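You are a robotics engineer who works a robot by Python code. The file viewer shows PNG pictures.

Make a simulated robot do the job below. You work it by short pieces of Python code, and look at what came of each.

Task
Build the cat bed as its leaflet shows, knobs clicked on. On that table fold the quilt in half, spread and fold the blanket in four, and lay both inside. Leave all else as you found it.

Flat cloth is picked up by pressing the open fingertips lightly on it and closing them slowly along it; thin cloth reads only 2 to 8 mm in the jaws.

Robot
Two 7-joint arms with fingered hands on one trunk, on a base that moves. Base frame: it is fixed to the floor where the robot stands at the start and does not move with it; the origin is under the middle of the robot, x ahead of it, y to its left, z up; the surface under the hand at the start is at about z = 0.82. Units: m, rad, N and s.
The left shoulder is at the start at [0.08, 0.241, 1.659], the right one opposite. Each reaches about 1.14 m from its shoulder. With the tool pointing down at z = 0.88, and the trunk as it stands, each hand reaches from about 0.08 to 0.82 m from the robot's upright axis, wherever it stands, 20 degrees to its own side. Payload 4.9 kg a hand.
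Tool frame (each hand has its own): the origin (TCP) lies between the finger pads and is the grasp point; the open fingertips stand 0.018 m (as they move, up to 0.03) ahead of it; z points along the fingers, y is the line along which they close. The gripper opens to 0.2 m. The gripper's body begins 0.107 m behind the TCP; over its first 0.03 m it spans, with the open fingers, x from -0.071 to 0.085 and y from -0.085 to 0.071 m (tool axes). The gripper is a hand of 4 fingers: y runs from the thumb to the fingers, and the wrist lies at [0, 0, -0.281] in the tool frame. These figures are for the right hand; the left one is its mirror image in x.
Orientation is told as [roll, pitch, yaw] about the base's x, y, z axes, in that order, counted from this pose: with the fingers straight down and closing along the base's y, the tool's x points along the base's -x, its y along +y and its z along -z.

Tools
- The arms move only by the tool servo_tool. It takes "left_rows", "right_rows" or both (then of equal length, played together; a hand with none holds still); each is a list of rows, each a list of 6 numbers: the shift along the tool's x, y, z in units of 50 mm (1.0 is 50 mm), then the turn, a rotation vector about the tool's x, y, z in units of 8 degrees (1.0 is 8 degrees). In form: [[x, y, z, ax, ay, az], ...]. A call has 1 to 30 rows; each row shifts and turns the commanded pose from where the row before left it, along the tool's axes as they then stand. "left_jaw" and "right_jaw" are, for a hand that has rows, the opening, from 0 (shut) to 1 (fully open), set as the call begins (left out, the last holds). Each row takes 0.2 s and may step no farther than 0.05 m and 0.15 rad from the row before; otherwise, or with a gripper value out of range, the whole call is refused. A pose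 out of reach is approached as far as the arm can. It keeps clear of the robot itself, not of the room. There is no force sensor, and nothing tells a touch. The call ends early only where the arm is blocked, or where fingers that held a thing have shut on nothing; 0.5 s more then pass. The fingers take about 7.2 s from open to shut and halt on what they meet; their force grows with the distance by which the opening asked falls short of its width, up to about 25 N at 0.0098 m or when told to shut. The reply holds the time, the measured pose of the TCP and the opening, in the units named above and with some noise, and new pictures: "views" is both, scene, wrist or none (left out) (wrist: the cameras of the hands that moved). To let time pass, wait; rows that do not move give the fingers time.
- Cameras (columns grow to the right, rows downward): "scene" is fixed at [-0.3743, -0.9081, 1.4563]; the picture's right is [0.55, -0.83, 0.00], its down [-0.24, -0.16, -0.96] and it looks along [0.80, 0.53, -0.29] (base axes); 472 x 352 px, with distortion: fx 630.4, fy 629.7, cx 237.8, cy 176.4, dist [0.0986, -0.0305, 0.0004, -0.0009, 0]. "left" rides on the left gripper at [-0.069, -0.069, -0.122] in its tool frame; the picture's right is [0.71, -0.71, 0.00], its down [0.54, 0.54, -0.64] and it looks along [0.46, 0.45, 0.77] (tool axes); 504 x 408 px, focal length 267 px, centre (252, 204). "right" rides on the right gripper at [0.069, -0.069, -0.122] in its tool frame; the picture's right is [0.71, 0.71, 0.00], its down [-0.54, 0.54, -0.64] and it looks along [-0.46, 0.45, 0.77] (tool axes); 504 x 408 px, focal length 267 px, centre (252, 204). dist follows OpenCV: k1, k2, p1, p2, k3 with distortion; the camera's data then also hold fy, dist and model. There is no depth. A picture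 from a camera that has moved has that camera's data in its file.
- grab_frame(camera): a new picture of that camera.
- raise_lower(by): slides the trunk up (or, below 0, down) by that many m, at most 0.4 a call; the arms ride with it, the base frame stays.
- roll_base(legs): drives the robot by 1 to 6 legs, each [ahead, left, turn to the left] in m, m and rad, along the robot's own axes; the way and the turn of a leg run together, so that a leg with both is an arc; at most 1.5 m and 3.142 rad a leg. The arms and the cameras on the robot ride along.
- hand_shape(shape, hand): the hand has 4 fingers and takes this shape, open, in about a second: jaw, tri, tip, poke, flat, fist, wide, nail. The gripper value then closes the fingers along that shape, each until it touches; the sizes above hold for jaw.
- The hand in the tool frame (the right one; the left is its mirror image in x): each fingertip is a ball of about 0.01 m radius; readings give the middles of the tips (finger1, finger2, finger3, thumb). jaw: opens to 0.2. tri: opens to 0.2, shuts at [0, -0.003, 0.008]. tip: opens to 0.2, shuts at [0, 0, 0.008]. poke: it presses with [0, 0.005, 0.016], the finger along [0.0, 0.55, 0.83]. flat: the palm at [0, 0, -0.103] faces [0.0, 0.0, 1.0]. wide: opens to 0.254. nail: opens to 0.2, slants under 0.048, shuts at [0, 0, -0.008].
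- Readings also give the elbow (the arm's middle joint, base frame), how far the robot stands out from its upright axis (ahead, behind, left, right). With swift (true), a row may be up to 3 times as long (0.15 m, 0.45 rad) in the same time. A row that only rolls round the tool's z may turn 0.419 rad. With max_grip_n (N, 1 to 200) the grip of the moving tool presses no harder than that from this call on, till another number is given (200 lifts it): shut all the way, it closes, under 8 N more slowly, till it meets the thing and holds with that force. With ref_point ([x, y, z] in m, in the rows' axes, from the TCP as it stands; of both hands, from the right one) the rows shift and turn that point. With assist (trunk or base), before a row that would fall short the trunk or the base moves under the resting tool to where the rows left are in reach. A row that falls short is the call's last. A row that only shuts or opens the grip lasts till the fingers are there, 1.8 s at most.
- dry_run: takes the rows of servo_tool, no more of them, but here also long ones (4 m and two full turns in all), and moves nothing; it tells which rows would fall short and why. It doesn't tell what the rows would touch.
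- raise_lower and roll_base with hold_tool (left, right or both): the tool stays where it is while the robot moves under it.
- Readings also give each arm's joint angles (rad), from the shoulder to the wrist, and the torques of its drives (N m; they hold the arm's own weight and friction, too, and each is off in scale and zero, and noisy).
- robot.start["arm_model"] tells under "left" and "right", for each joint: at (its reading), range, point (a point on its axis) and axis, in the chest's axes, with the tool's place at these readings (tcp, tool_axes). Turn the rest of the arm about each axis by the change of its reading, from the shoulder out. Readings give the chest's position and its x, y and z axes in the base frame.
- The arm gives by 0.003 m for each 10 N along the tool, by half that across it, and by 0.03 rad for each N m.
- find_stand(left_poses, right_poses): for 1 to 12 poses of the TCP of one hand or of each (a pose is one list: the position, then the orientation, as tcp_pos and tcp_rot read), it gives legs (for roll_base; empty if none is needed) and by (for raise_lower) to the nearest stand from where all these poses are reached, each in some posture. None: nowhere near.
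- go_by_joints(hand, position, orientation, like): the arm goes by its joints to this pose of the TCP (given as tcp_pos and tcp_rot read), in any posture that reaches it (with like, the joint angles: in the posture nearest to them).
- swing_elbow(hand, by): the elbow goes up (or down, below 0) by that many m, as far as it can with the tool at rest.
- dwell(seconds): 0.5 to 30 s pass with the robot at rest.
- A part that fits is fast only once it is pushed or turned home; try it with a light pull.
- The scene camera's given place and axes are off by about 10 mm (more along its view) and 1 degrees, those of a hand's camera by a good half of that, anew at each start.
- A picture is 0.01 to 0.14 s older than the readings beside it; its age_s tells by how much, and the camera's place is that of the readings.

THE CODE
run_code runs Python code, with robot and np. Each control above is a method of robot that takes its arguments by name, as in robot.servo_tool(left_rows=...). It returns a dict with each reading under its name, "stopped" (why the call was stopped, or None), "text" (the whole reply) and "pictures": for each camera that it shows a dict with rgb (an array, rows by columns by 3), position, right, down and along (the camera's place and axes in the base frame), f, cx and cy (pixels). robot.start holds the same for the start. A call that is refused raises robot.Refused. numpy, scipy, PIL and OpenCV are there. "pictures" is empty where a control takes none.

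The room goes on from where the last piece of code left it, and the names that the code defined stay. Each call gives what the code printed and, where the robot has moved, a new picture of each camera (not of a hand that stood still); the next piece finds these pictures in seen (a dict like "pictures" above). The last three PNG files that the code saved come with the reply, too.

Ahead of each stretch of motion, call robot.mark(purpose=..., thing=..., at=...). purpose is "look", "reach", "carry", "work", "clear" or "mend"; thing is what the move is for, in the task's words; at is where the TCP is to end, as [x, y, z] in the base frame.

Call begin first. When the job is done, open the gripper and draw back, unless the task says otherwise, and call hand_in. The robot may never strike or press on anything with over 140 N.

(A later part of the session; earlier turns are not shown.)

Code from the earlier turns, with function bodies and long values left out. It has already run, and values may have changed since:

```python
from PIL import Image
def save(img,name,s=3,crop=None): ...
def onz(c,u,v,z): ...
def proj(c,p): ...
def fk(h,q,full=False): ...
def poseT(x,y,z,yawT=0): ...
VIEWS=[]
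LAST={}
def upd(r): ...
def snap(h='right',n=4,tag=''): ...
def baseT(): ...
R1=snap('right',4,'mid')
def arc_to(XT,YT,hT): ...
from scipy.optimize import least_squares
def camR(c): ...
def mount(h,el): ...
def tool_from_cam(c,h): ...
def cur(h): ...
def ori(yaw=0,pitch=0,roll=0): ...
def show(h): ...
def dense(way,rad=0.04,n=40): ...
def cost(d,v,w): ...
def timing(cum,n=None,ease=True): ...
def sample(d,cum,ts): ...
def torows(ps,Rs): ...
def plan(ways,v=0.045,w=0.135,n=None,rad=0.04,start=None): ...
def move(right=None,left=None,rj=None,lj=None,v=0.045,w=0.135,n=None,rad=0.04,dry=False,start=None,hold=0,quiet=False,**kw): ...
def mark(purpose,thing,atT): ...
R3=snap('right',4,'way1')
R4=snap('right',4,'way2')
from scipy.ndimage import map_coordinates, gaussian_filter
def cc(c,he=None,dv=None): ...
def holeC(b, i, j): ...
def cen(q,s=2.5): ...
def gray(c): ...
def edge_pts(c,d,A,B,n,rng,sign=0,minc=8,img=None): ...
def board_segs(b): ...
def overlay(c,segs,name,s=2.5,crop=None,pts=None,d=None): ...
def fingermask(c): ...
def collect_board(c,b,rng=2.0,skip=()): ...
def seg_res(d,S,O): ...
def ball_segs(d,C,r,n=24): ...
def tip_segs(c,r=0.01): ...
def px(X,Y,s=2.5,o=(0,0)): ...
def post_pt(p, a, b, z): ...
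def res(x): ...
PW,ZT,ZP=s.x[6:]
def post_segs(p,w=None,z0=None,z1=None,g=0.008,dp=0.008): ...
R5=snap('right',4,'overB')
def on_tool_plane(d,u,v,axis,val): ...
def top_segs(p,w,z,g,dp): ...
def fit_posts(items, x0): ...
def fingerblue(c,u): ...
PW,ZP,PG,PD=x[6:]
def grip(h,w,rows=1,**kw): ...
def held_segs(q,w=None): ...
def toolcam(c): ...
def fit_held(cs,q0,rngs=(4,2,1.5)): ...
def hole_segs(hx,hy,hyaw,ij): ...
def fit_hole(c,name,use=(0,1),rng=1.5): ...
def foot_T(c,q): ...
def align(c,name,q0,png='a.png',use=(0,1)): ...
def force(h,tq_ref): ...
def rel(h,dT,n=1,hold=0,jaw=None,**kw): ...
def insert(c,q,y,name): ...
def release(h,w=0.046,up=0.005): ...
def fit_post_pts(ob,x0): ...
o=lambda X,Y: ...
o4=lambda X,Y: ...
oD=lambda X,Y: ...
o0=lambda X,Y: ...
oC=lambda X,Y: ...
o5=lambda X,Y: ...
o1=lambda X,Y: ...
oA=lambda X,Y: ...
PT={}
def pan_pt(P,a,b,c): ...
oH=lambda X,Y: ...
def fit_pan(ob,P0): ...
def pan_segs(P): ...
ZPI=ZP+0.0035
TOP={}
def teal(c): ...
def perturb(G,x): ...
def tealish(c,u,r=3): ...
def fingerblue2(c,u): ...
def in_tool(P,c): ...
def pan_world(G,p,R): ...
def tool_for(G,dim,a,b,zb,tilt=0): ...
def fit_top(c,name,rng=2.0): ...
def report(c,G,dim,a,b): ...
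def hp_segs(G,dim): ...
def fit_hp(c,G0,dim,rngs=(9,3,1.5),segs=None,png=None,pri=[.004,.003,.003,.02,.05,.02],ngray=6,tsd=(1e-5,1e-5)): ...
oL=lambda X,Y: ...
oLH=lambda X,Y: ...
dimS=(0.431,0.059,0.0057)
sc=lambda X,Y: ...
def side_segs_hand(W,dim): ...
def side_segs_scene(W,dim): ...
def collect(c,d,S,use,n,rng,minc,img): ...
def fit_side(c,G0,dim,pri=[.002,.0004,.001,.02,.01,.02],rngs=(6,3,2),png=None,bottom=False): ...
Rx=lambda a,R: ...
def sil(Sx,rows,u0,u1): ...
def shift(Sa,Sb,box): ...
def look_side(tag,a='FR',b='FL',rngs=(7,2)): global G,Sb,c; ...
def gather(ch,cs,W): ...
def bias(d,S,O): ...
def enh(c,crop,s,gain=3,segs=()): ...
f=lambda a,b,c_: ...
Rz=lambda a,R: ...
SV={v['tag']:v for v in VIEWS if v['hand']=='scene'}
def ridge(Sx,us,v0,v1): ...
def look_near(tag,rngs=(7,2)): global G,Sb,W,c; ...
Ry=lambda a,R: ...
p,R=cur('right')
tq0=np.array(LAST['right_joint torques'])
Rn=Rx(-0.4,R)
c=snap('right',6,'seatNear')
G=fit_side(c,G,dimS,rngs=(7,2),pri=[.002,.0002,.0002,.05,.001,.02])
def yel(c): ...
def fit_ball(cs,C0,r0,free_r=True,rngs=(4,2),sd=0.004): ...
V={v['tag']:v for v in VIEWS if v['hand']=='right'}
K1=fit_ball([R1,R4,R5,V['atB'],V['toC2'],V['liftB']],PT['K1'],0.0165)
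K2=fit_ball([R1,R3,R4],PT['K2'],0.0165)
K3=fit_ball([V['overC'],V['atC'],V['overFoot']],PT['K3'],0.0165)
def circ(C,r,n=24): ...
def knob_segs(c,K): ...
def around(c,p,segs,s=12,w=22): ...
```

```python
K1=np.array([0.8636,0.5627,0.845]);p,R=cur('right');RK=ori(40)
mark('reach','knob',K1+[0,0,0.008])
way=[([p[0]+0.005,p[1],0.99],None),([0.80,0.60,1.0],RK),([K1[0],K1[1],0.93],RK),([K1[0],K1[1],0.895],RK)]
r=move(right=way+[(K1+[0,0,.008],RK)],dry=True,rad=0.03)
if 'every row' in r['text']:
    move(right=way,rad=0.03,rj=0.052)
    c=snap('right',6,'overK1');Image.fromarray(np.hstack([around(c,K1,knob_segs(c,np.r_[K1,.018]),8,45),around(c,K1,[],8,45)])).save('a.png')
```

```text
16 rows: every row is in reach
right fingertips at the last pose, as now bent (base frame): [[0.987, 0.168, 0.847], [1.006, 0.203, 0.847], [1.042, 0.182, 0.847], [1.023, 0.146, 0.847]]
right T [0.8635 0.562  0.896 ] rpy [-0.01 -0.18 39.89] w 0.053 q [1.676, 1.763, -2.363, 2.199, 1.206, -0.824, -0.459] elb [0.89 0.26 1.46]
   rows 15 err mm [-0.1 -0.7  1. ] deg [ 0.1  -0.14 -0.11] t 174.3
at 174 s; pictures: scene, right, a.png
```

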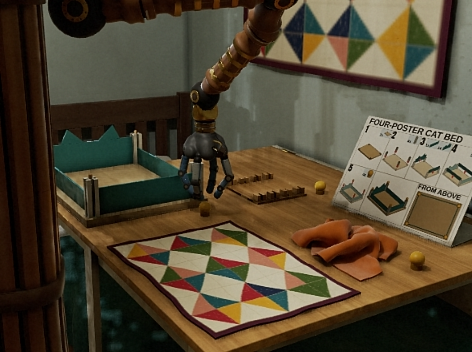

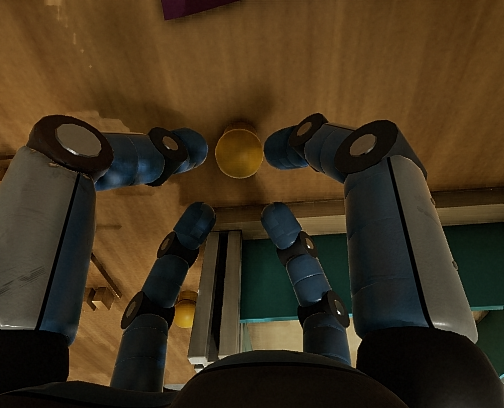

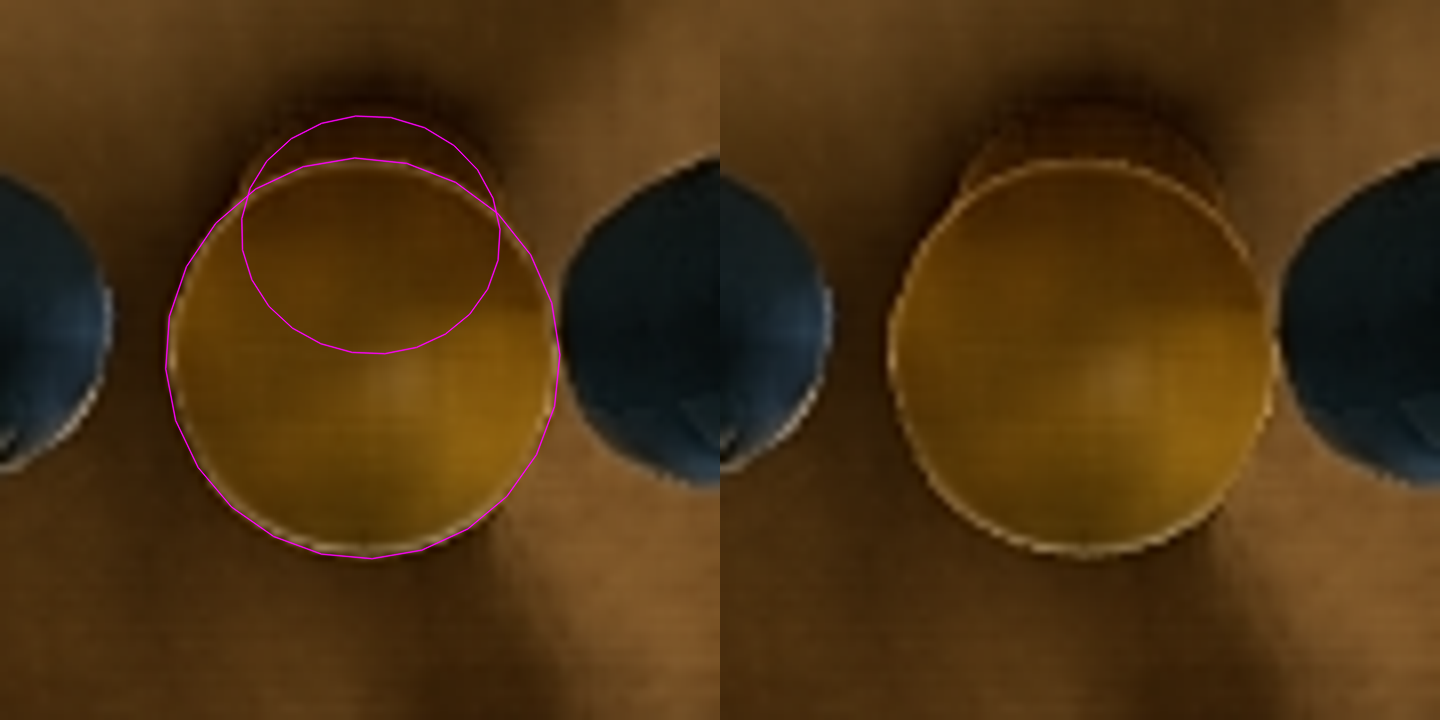

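```python
cK=c;OFFT=np.array([-0.001,0.0009,0.0074])
move(right=[(K1-RK@OFFT,RK)],v=0.015,rj=0.046)
c=snap('right',6,'atK1')
def fit_ball2(cs,C0,r0,free_r=True,sd=0.003,rngs=(3,1.5),toolframe=False):
    "outline from the outer flank of the bright rim"
    x=np.r_[C0,r0]
    for rng in rngs:
        OO=[]
        for c in cs:
            d=toolcam(c) if toolframe else cc(c);O=[];u0=proj(d,x[:3]);img=gaussian_filter(np.asarray(c['rgb'],float)[...,0],.4)
            for i,(A,B) in enumerate(ball_segs(d,x[:3],x[3],48)):
                u=proj(d,np.array([A,B]));tg=u[1]-u[0];sg=1 if np.array([-tg[1],tg[0]])@(u0-u[0])>0 else -1
                O+=[(i,.3+.4*t,u) for t,u in edge_pts(c,d,A+(B-A)*.3,A+(B-A)*.7,2,rng,sg,4,img)[:1] if not fingerblue(c,u)]
            OO.append((d,O))
        s=least_squares(lambda y:np.r_[np.concatenate([seg_res(d,ball_segs(d,y[:3],y[3],48),O) for d,O in OO])/.3,(y[:3]-C0)/sd,(y[3]-r0)/(.002 if free_r else 1e-6)],x,loss='cauchy',x_scale=.001);x=s.x
    print(x.round(4),[len(O) for d,O in OO],round(np.median(abs(s.fun))*.3,2));return x
KB=fit_ball2([cK,c,R5,V['atB'],V['toC2'],R4,R1],K1,0.018)
Image.fromarray(np.hstack([around(c,K1,ball_segs(cc(c),KB[:3],KB[3])+circ([KB[0],KB[1],ZT],0.014),7,50),around(c,K1,[],7,50)])).save('a.png')
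```

```text
right T [0.8629 0.5616 0.853 ] rpy [-0.01 -0.19 39.9 ] w 0.0464 q [1.662, 1.676, -2.409, 2.136, 1.131, -0.82, -0.443] elb [0.89 0.27 1.42]
   rows 4 err mm [-0.5  0.3  0.6] deg [ 0.11 -0.15 -0.1 ] t 175.5
[0.8639 0.5635 0.8428 0.0182] [47, 47, 43, 46, 44, 34, 39] 0.27
at 175 s; pictures: scene, right, a.png
```

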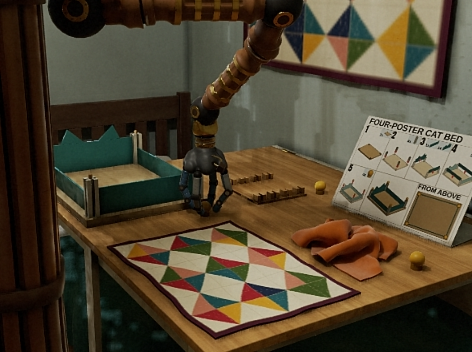

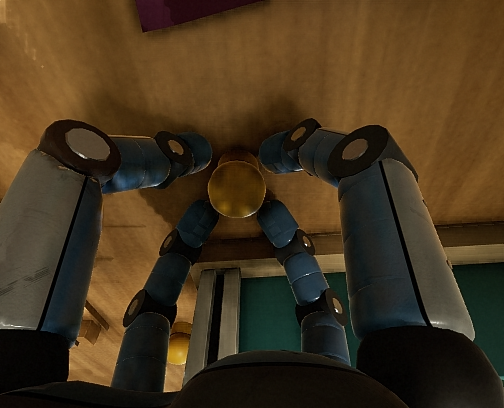

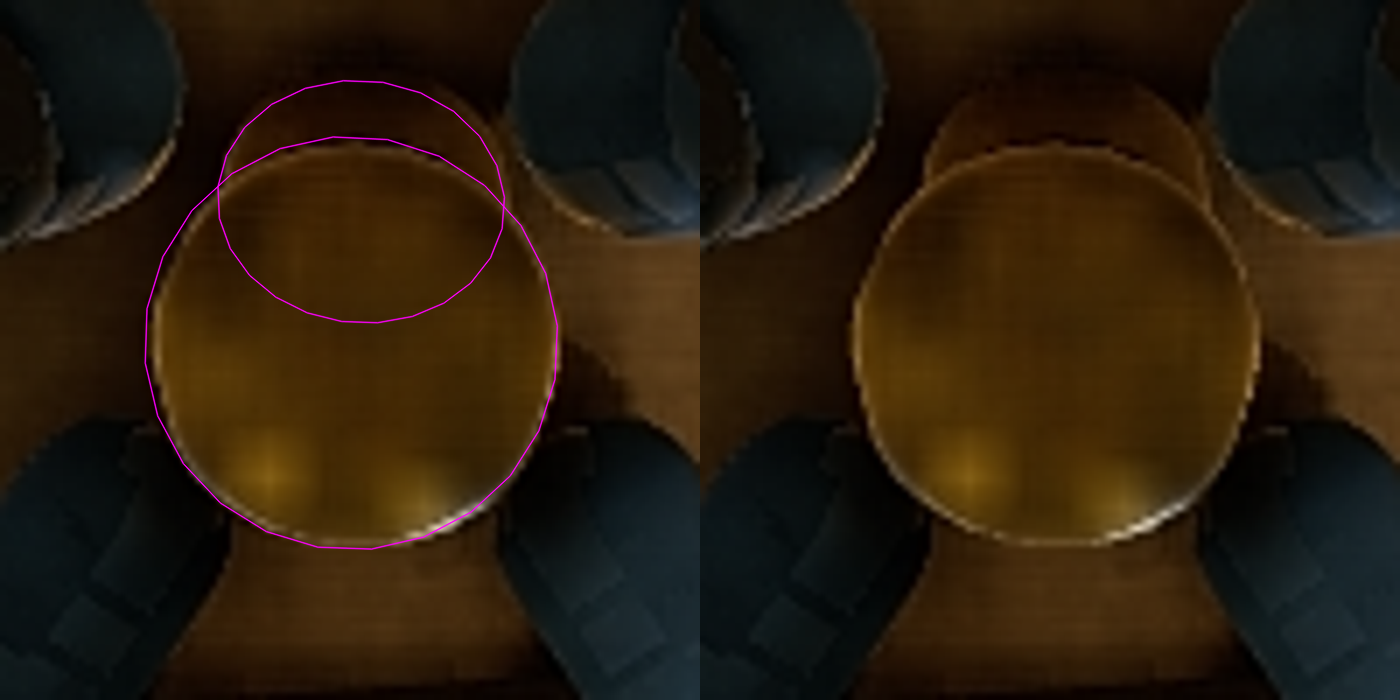

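```python
rel('right',[0.0005,0.0003,-0.0028],1)
cb=snap('right',6,'preK1')
grip('right',0.0)
cg=snap('right',6,'gripK1');p,R=show('right')
ZB=0.843-ZT
def knob_hover(name,R,h): return np.r_[TOP[name][:2],ZPI+h+ZB]-R@OFFT
ph=knob_hover('FR',RK,0.017);mark('carry','knob',ph-[0,0,0.017])
move(right=[(p+[0,0,0.16],None),(ph+[0,0,0.012],None),(ph,None)],rad=0.02,v=0.035)
c=snap('right',8,'K1overFR')
Image.fromarray(np.hstack([overlay(k,[],None,5,(187,105,287,235)) for k in(cb,cg,c)])).save('a.png')
```

```text
rel [0.8633 0.5615 0.8497] moved mm [ 0.4 -0.1 -3.3] w 0.0464 None
grip right 0.0308 [[0.0234, 0.0019, 0.0078], [0.0011, 0.0252, 0.0062], [-0.0239, -0.0004, 0.0074], [0.0002, -0.0221, 0.007]] None t 177.6
right T [0.8633 0.5615 0.8497] rpy [-0.02 -0.2  39.89] w 0.0308 q [1.66, 1.67, -2.41, 2.129, 1.126, -0.82, -0.443] elb [0.89 0.27 1.42]
right T [0.8885 0.6609 0.997 ] rpy [-0.06 -0.1  39.86] w 0.0304 q [1.566, 1.861, -2.124, 2.15, 1.518, -0.955, -0.529] elb [0.9  0.32 1.52]
   rows 10 err mm [ 0.7  0.5 -0.7] deg [-0.1   0.05 -0.03] t 180.0
at 180 s; pictures: scene, right, a.png
```

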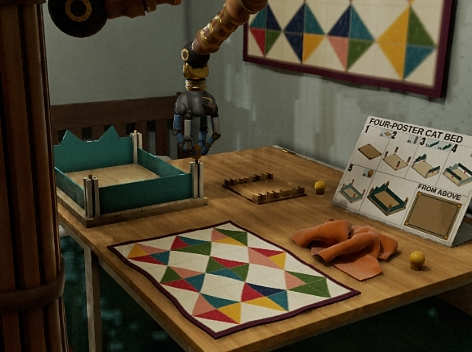

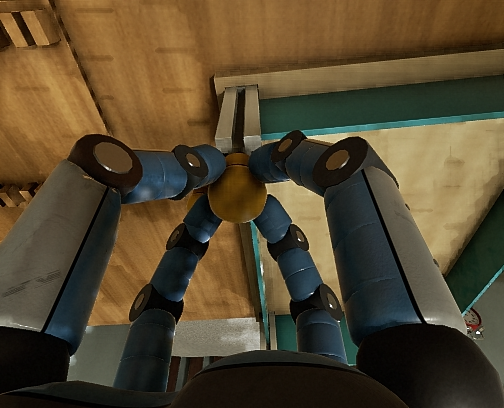

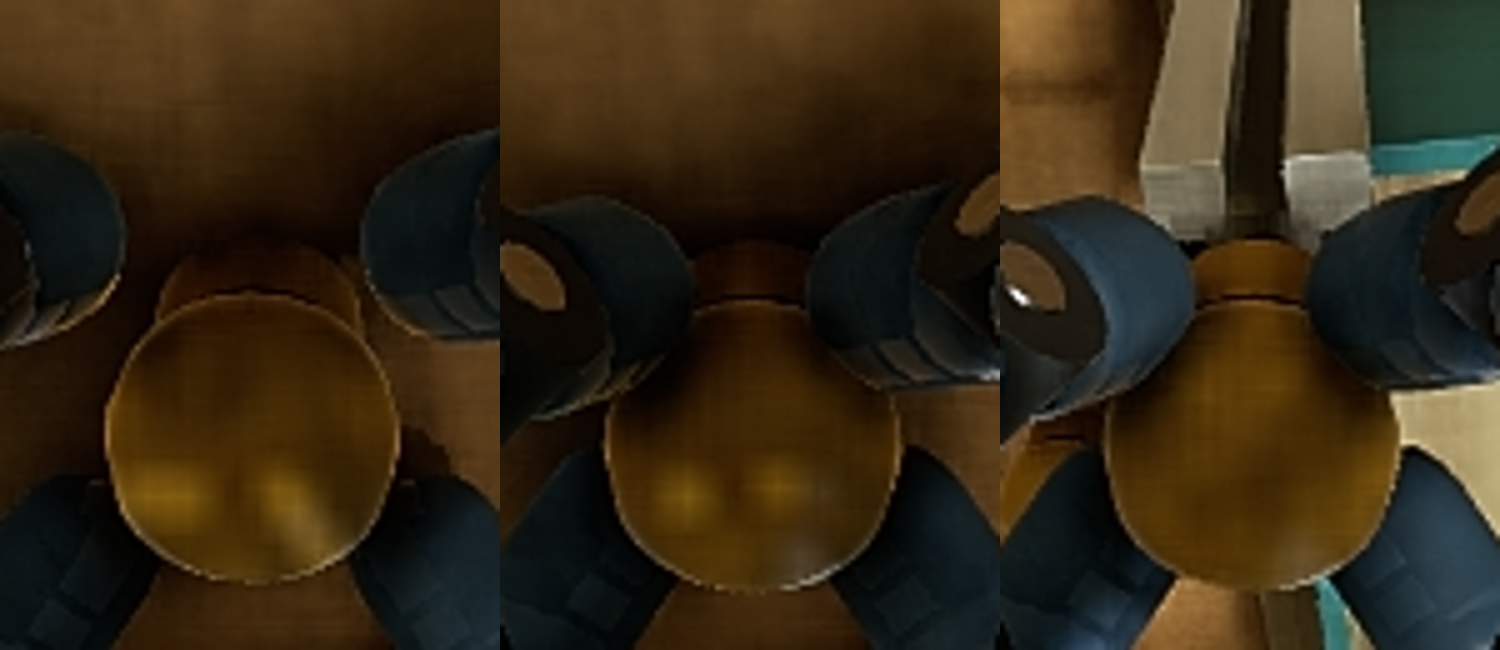

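```python
def fit_collar(c,zt,x0=(-0.001,0.001),rc=0.014,png=None):
    d=toolcam(c);x=np.array(x0,float);img=yel(c)
    def segs(y):
        P=[np.array([y[0]+rc*np.cos(t),y[1]+rc*np.sin(t),zt]) for t in np.radians(np.linspace(-45-42,-45+42,17))];return [(P[i],P[i+1]) for i in range(16)]
    for rng in(3,1.5):
        O=[]
        for i,(A,B) in enumerate(segs(x)): O+=[(i,.3+.4*t,u) for t,u in edge_pts(c,d,A+(B-A)*.3,A+(B-A)*.7,2,rng,0,5,img)[:1] if not fingerblue(c,u)]
        s=least_squares(lambda y:np.r_[seg_res(d,segs(y),O)/.3,(y-x0)/.002],x,loss='cauchy',x_scale=.001);x=s.x
    print('collar tool mm',(x*1000).round(2),len(O));return np.r_[x,zt],segs(x),O
def yelmask(c,u):
    im=c['rgb'][int(u[1])-2:int(u[1])+3,int(u[0])-2:int(u[0])+3].reshape(-1,3).astype(float);return ((im[:,2]<im[:,0]*.22)&(im[:,0]>50)).mean()>.2
def fit_top2(c,name,rng=2.5):
    d=cc(c);x=TOP[name].copy();x0=x.copy()
    def sg(y):
        S=top_segs(y,PW,ZPI,PG,PD);return S
    for it in range(2):
        O=[]
        for i,(A,B) in enumerate(sg(x)):
            if (A+B)[:2]/2@d['along'][:2]>x[:2]@d['along'][:2]+0.001: continue
            O+=[(i,t,u) for t,u in edge_pts(c,d,A,B,4,rng if it==0 else 1.5,0,5) if not fingerblue(c,u) and not yelmask(c,u)]
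        s=least_squares(lambda y:np.r_[seg_res(d,sg(y),O)/.3,(y-x0)/[.003,.003,.015]],x,loss='cauchy',x_scale=.001);x=s.x
    print(name,x.round(4),'moved mm',((x-x0)[:2]*1000).round(2),len(O));return x,O
def knob_align(c,name,zt,png='a.png'):
    d=cc(c);q,sg,O=fit_collar(c,zt);x,O2=fit_top2(c,name);w=d['tp']+d['tR']@q
    b=fit_ball2([c],np.r_[q[:2],zt-ZB],0.018,False,np.array([.002,.002,.0003]),toolframe=True)
    print('collar-post mm',((w-np.r_[x[:2],ZPI])*1000).round(2),'ball-collar mm',((b[:2]-q[:2])*1000).round(2))
    Image.fromarray(np.hstack([overlay(c,sg+ball_segs(toolcam(c),b[:3],b[3]),None,7,(190,110,290,240),[o[2] for o in O],toolcam(c)),overlay(c,post_segs(x,None,ZPI-.03,ZPI),None,7,(190,110,290,240),[o[2] for o in O2])])).save(png)
    return w,x
zt=0.8497-ZT
w,x=knob_align(c,'FR',zt)
```

```text
collar tool mm [-1.1  -0.26] 9
FR [0.8878 0.6613 0.0201] moved mm [-0.2  -0.33] 24
[-0.0025  0.0024  0.0067  0.018 ] [17] 0.14
collar-post mm [ 1.74  0.03 16.99] ball-collar mm [-1.39  2.61]
at 180 s; pictures: a.png
```

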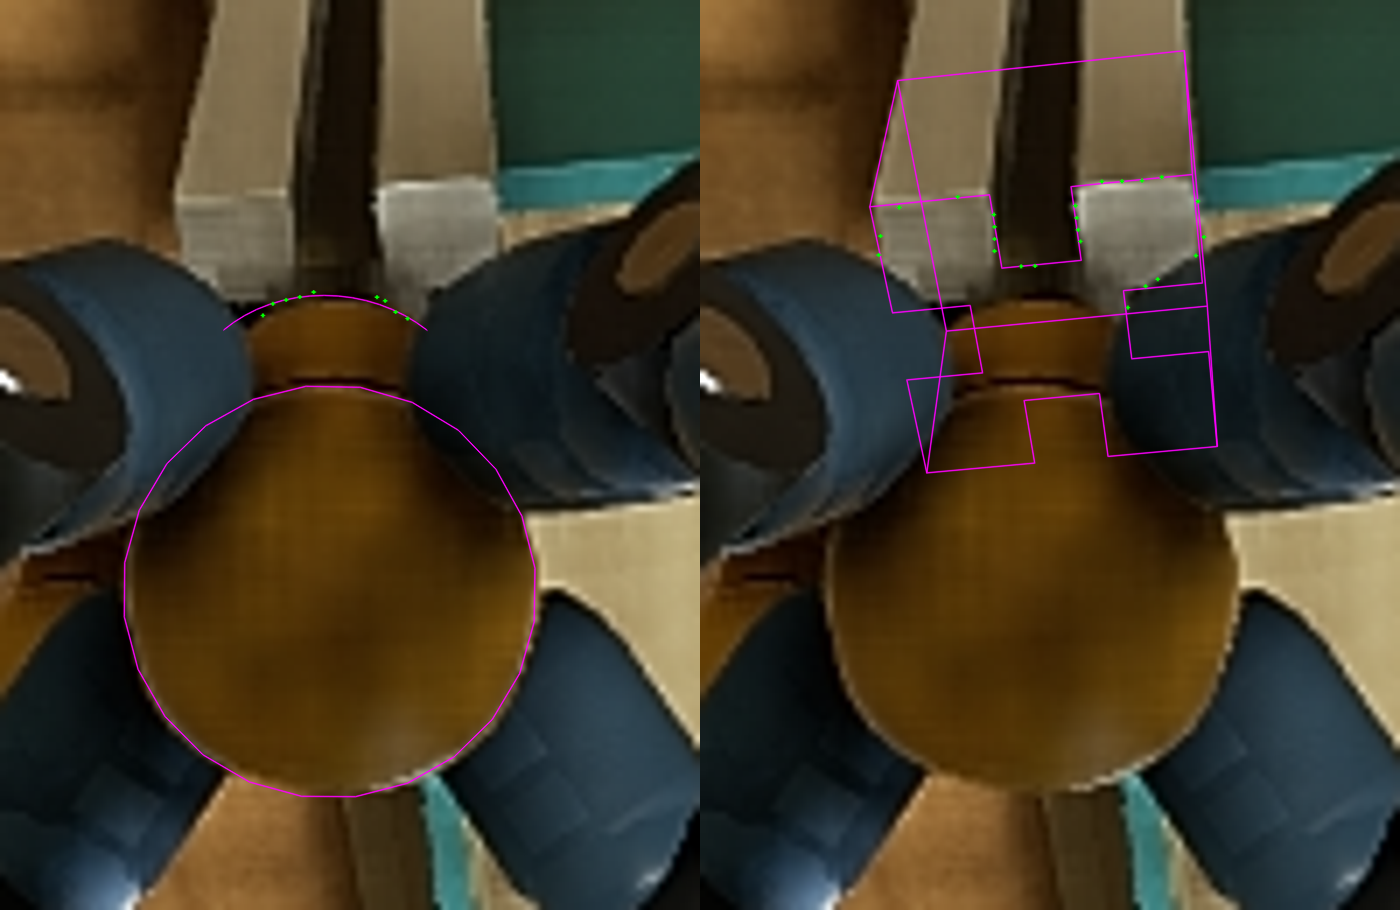

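```python
TOP['FR']=x;p,R=cur('right');tq0=np.array(LAST['right_joint torques']);mark('work','knob',p-[0,0,0.017])
move(right=[(p+[-0.0008,-0.0012,-0.003],None),(p+[-0.0008,-0.0012,-0.011],None)],v=0.003,rad=0.001)
print(force('right',tq0));c1=snap('right',4,'k')
rel('right',[0,0,-0.007],3);print(force('right',tq0));c2=snap('right',4,'k')
print('collar z over post top',cur('right')[0][2]-zt-ZPI)
Image.fromarray(np.hstack([overlay(k,[],None,5,(187,105,287,235)) for k in(c,c1,c2)])).save('a.png')
```

```text
right T [0.8869 0.6599 0.9864] rpy [-0.01 -0.18 39.89] w 0.0304 q [1.562, 1.841, -2.14, 2.147, 1.492, -0.948, -0.517] elb [0.9  0.32 1.51]
   rows 5 err mm [-0.8  0.3  0.4] deg [ 0.09 -0.04  0.03] t 181.2
[0.7 0.4 1. ]
rel [0.8874 0.6601 0.9824] moved mm [ 0.5  0.1 -4. ] w 0.0308 None
[0.9 0.2 8.9]
collar z over post top 0.002325523317145861
at 182 s; pictures: scene, right, a.png
```

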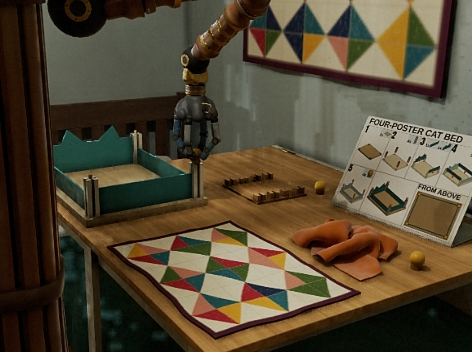

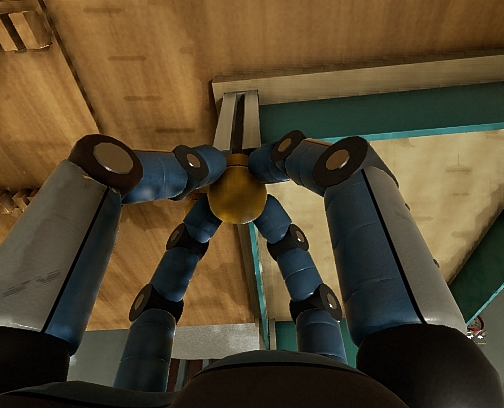

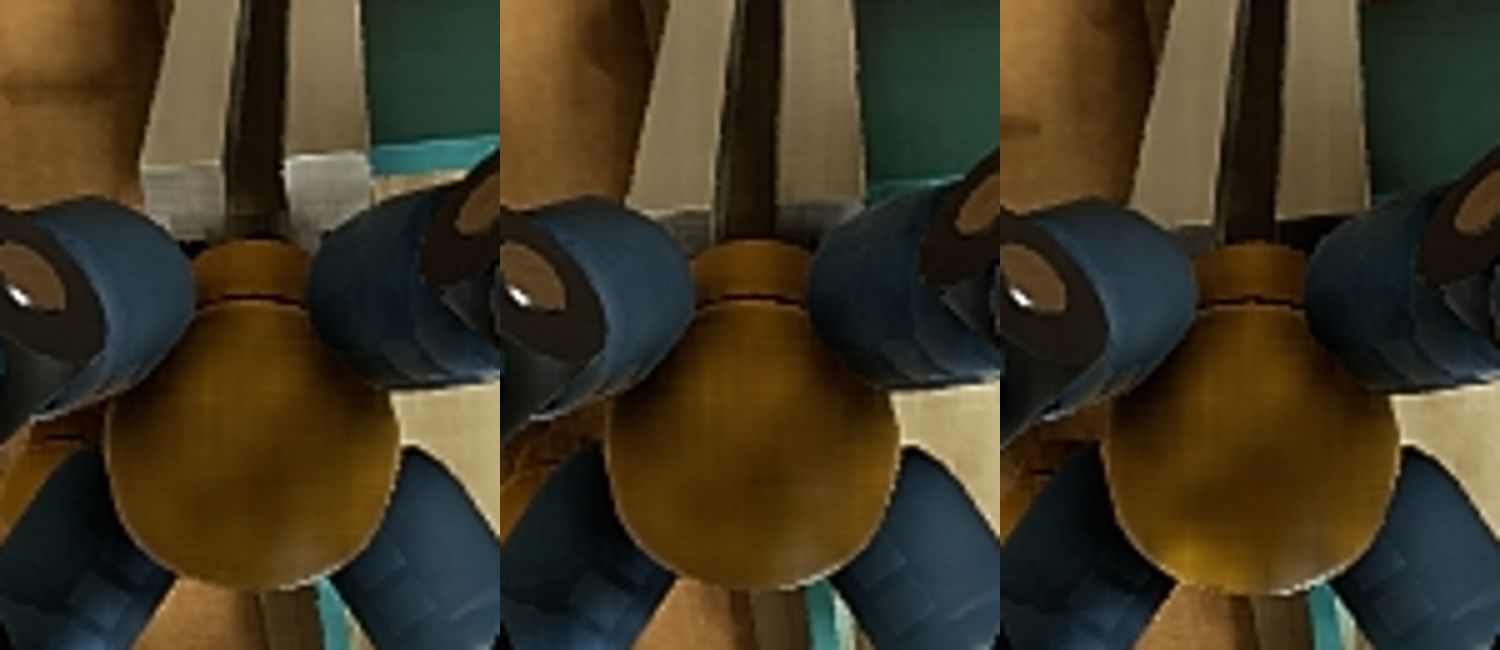

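```python
def ball_v(c):
    g=gaussian_filter(np.asarray(c['rgb'],float)[140:170,232:244,0].mean(1),.4);return 140+np.argmin(g[20:30])+20
def press(steps,dz=0.004):
    for i in range(steps):
        z0=cur('right')[0][2];rel('right',[0,0,-dz],2);z1=cur('right')[0][2];F=force('right',tq0);c=snap('right',3,'k')
        b=fit_ball2([c],np.r_[-.0025,.0024,zt-ZB],0.018,False,np.array([.0002,.0002,.003]),toolframe=True)
        gap=z1-(b[2]+ZB)-ZPI;print('F',F,'gap mm',round(gap*1000,2))
        if gap<0.0008: break
    return c
c3=press(3)
Image.fromarray(np.hstack([overlay(k,[],None,5,(187,105,287,235)) for k in(c2,c3)])).save('a.png')
```

```text
rel [0.8875 0.6605 0.9818] moved mm [ 0.   0.5 -0.6] w 0.0308 None
[-0.0025  0.0023  0.0056  0.018 ] [21] 0.21
F [ 1.2 -0.9 17.9] gap mm 2.84
rel [0.8877 0.6602 0.9806] moved mm [ 0.2 -0.3 -1.3] w 0.0312 None
[-0.0024  0.0024  0.0052  0.018 ] [22] 0.24
F [ 0.7 -1.4 23.5] gap mm 2.02
rel [0.8875 0.6602 0.98  ] moved mm [-0.1  0.  -0.6] w 0.0316 None
[-0.0026  0.0022  0.0047  0.018 ] [22] 0.24
F [-0.4 -1.7 35.9] gap mm 1.89
at 184 s; pictures: scene, a.png
```

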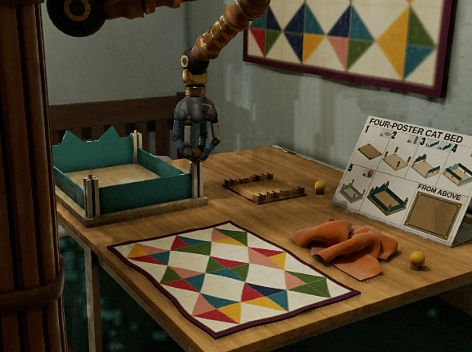

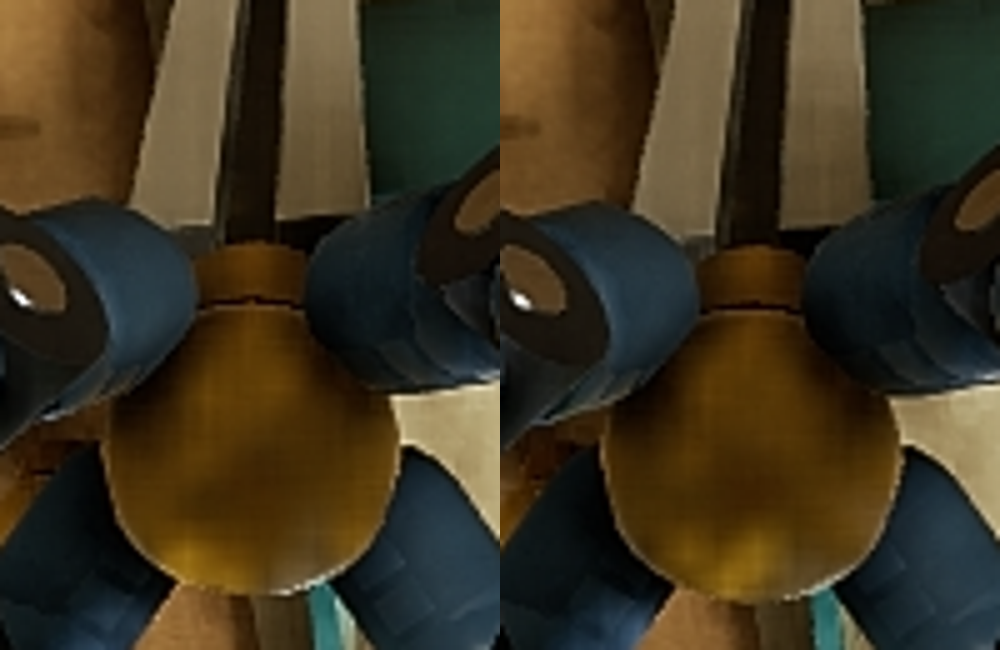

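```python
import inspect
cp=snap('right',6,'pressed'); sp=snap('scene',8,'pressed')
Image.fromarray(overlay(cp,[],None,6,(170,100,310,250))).save('a.png')
print(proj(cc(sp),np.r_[TOP['FR'][:2],ZPI]))
print(force('right',tq0))
```

```text
[195.49862873 162.21595329]
[-0.4 -1.7 35.9]
at 184 s; pictures: a.png
```

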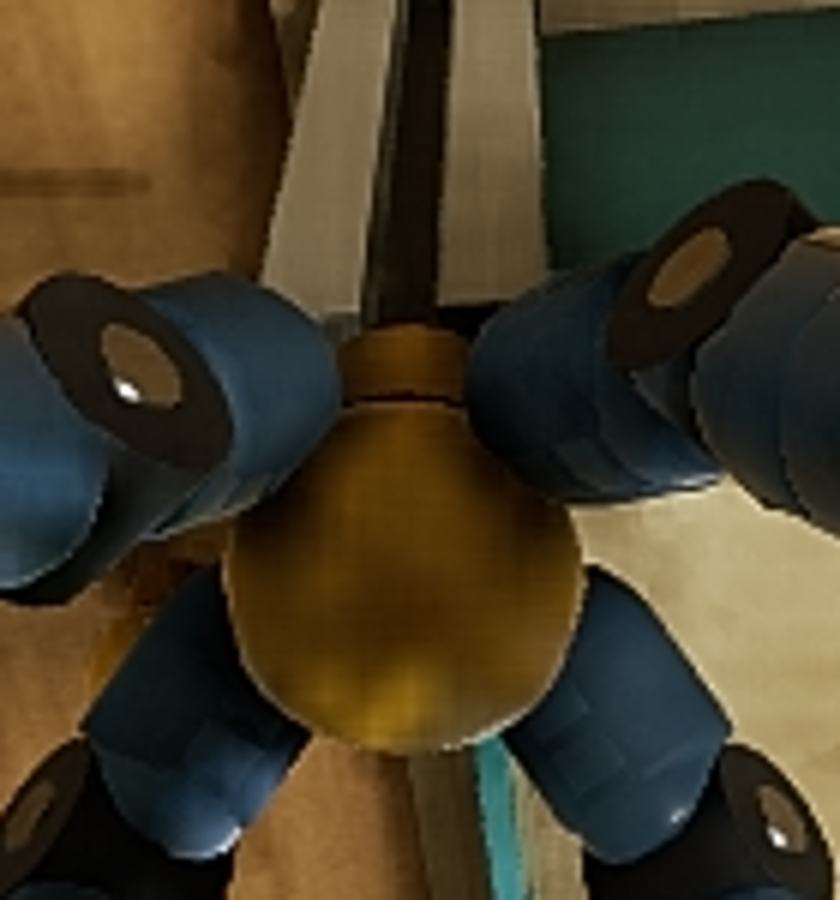

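```python
Image.fromarray(np.hstack([overlay(sp,[],None,12,(170,125,220,200)),enh(sp,(170,125,220,200),12,1.8)])).save('a.png')
save(sp['rgb'],'b.png',2.5); save(cp['rgb'],'c.png',2.2)
```

```text
at 184 s; pictures: a.png, b.png, c.png
```

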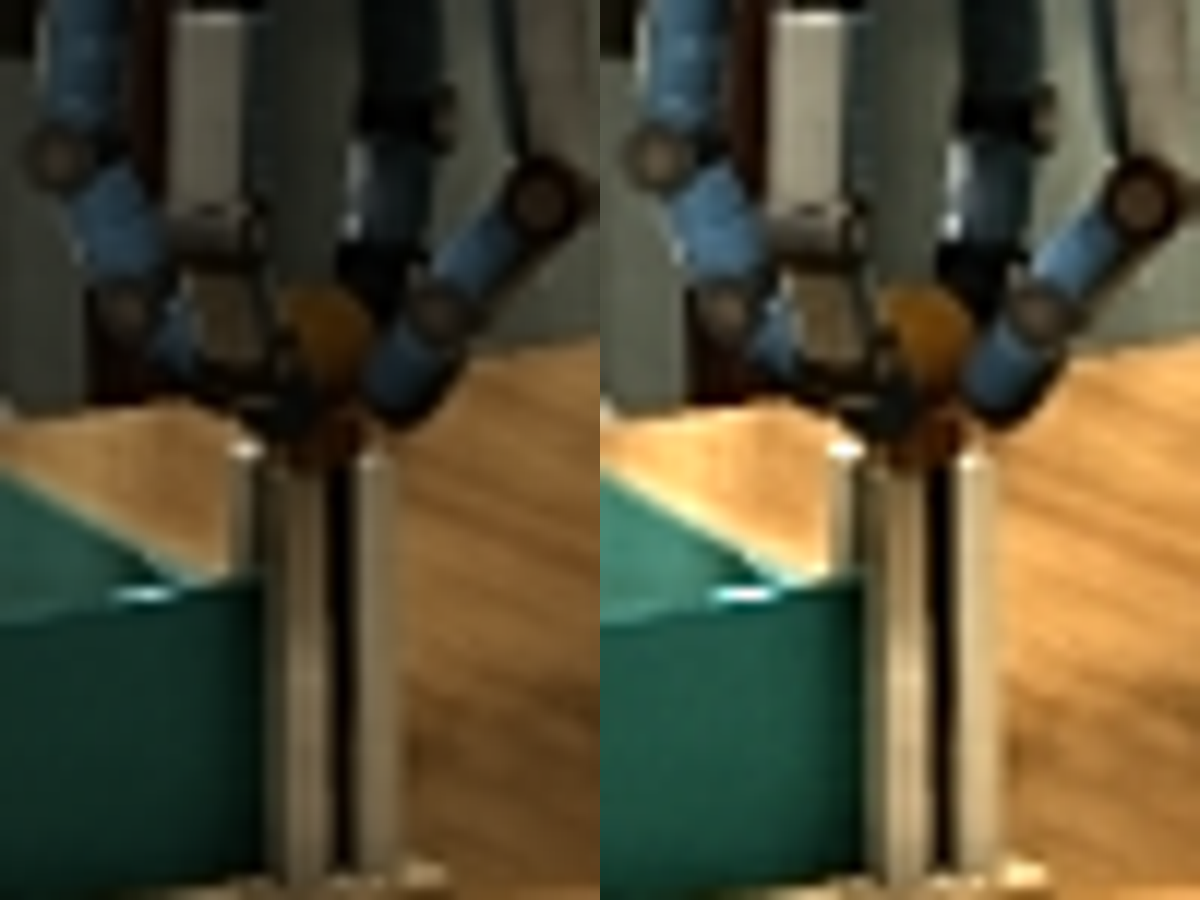

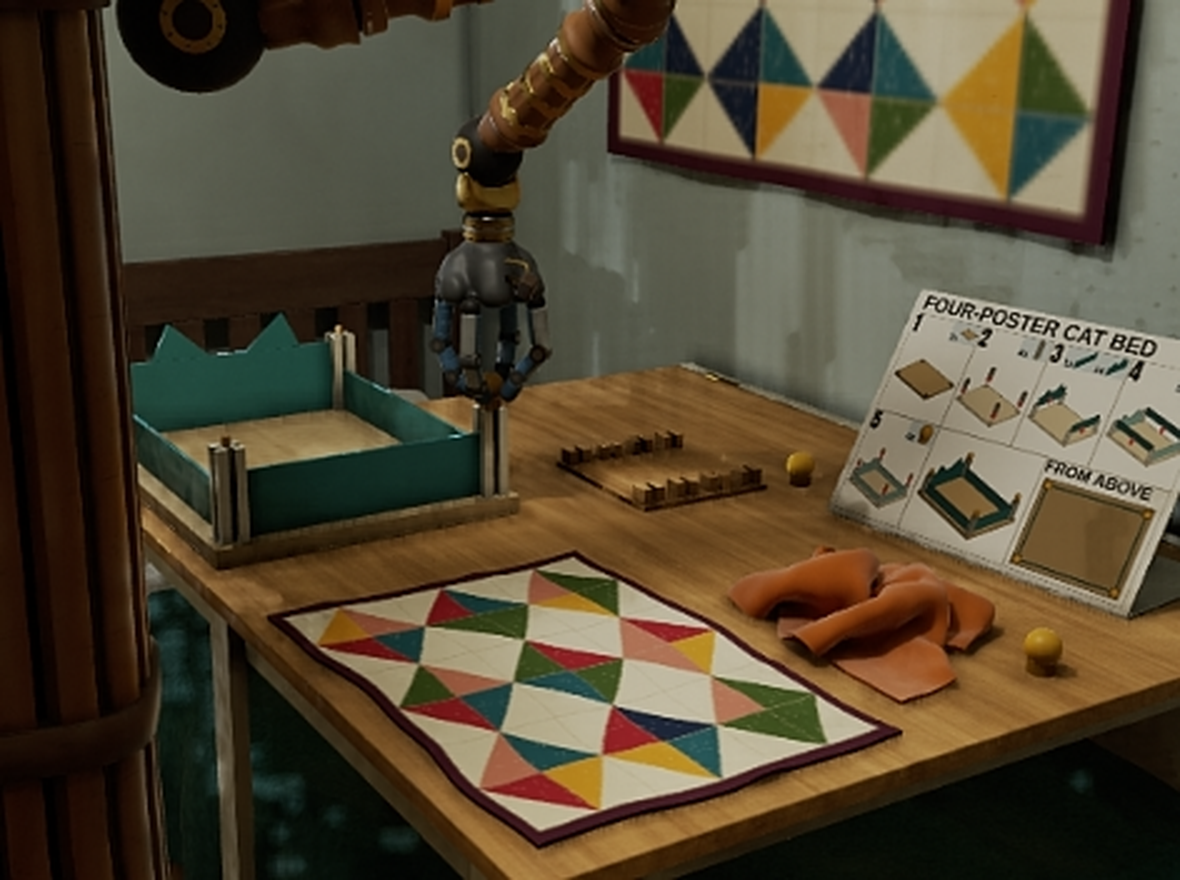

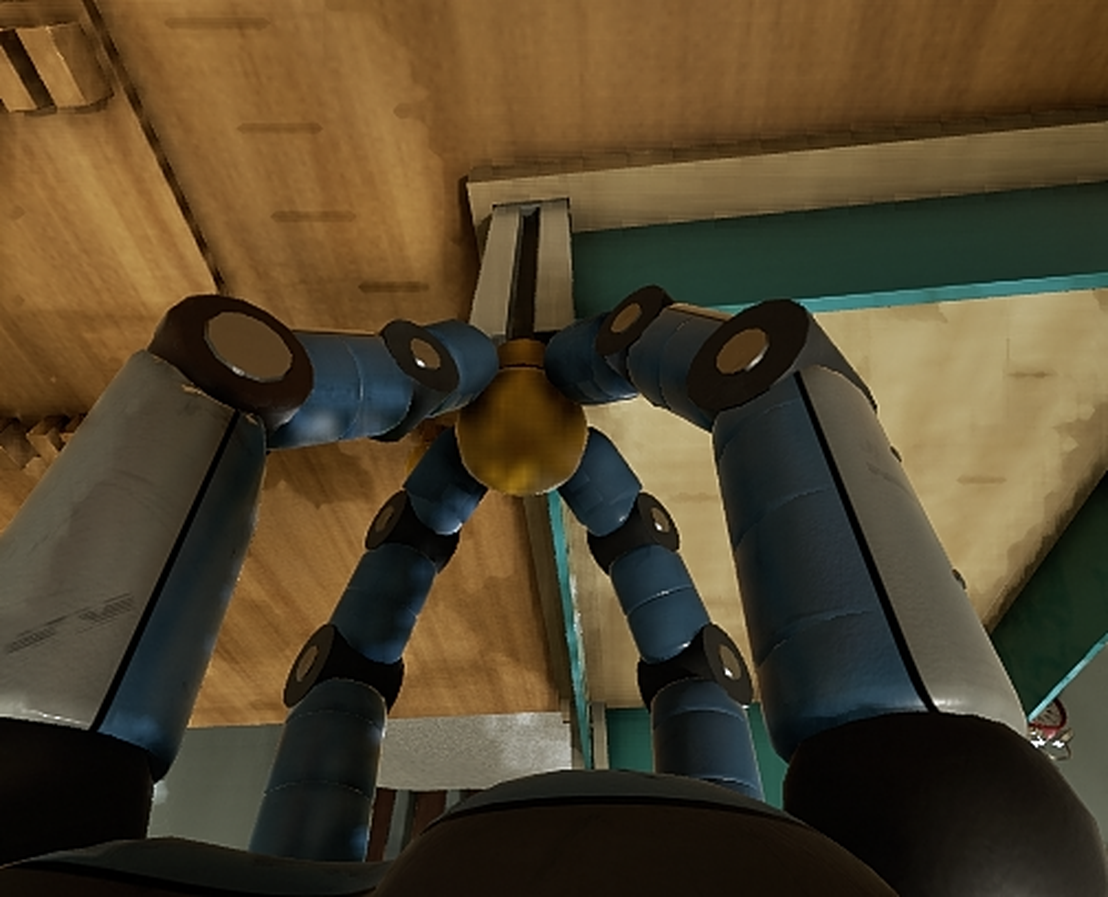

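```python
mark('work','knob on the far right post',[0.8875,0.6602,0.984])
rel('right',[0,0,0.017],3,hold=1)
print(force('right',tq0))
cq=snap('right',6,'pull'); sq=snap('scene',8,'pull')
Image.fromarray(np.hstack([overlay(cp,[],None,6,(195,75,285,235)),overlay(cq,[],None,6,(195,75,285,235))])).save('a.png')
Image.fromarray(np.hstack([enh(sp,(175,140,220,210),12,1.5),enh(sq,(175,140,220,210),12,1.5)])).save('b.png')
```

```text
rel [0.8875 0.6595 0.9839] moved mm [ 0.  -0.7  3.9] w 0.0308 None
[ 0.8  0.3 -0.1]
at 185 s; pictures: scene, right, a.png, b.png
```

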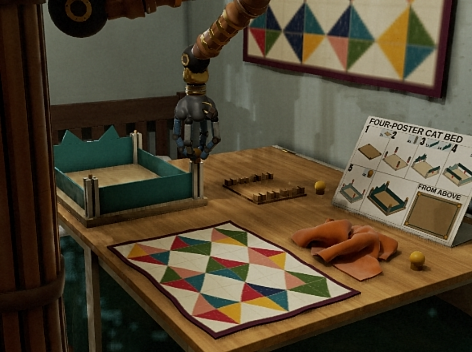

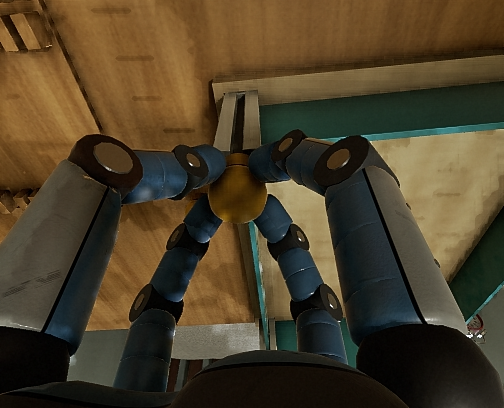

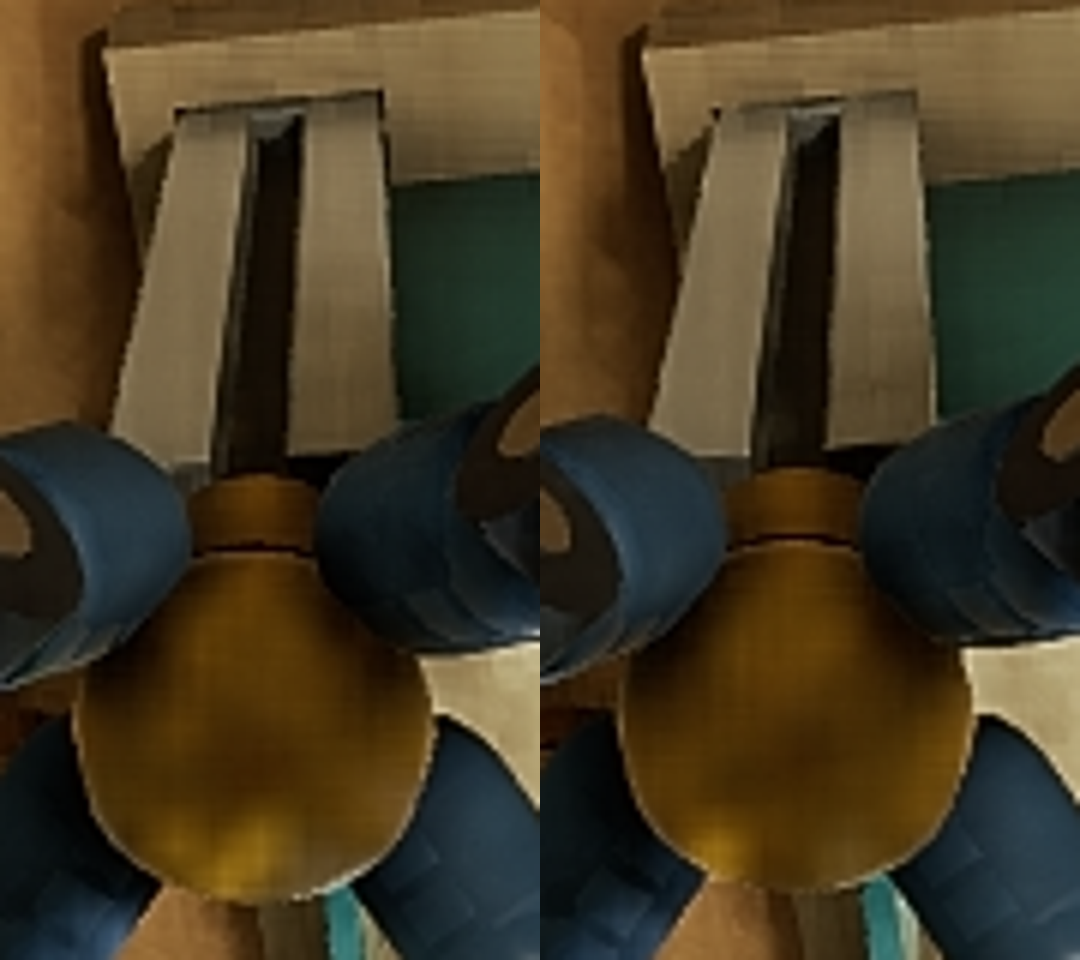

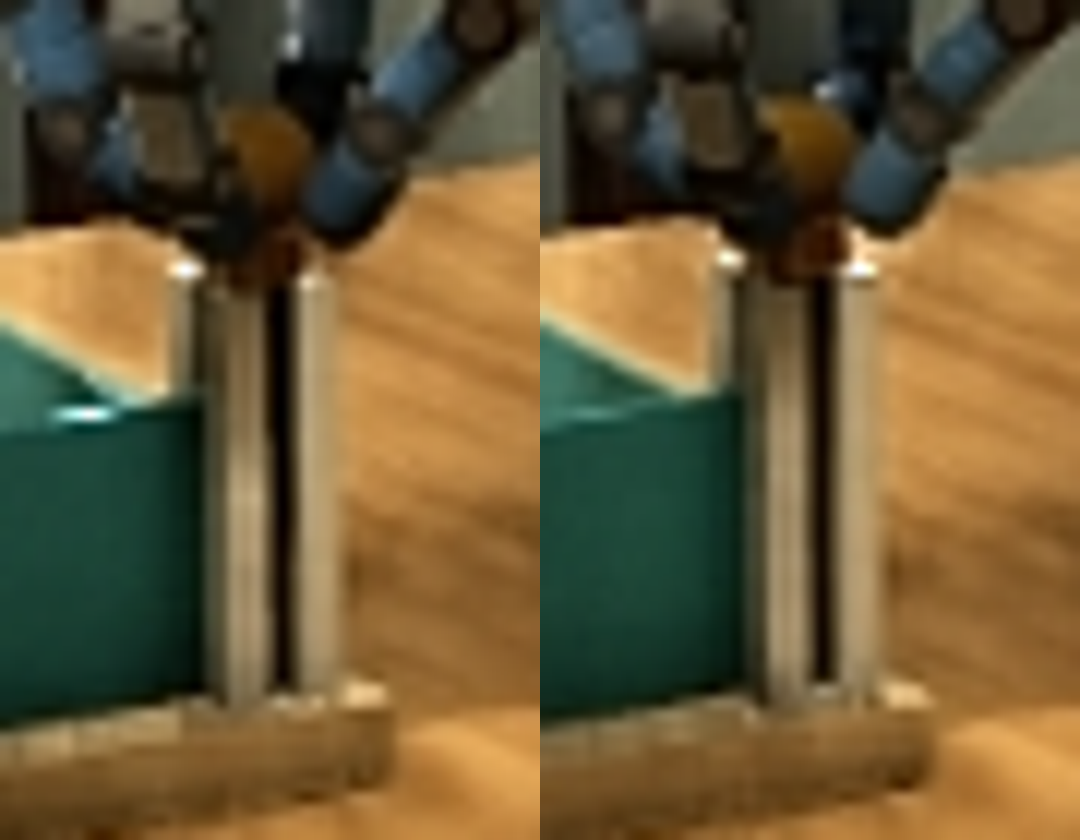

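```python
mark('work','knob on the far right post',[0.8875,0.6602,0.979])
rel('right',[0,0,-0.0235],4,hold=1)
print(force('right',tq0))
cr=snap('right',6,'pressed2'); sr=snap('scene',8,'pressed2')
for c in (cp,cq,cr):
    b=fit_ball2([c],np.r_[-.0025,.0024,zt-ZB],0.018,False,np.array([.0002,.0002,.003]),toolframe=True);z1=cc(c)['tp'][2];print(z1,'gap',(z1-(b[2]+ZB)-ZPI)*1000)
Image.fromarray(np.hstack([overlay(c,[],None,7,(210,120,270,235)) for c in(cp,cq,cr)])).save('a.png')
Image.fromarray(np.hstack([enh(s,(178,140,212,205),12,1.5) for s in(sp,sq,sr)])).save('b.png')
```

```text
rel [0.8875 0.6597 0.9703] moved mm [ -0.1   0.2 -13.6] w 0.0316 None
[-0.   0.2 26.7]
[-0.0026  0.0022  0.0048  0.018 ] [22] 0.24
0.9799962998558106 gap 1.8791719465909296
[-0.0024  0.0024  0.0064  0.018 ] [19] 0.16
0.9839344563236914 gap 4.144908082137744
[-0.0026  0.0023  0.0059  0.018 ] [6] 0.14
0.9703205327136544 gap -8.929211355076072
at 187 s; pictures: scene, right, a.png, b.png
```

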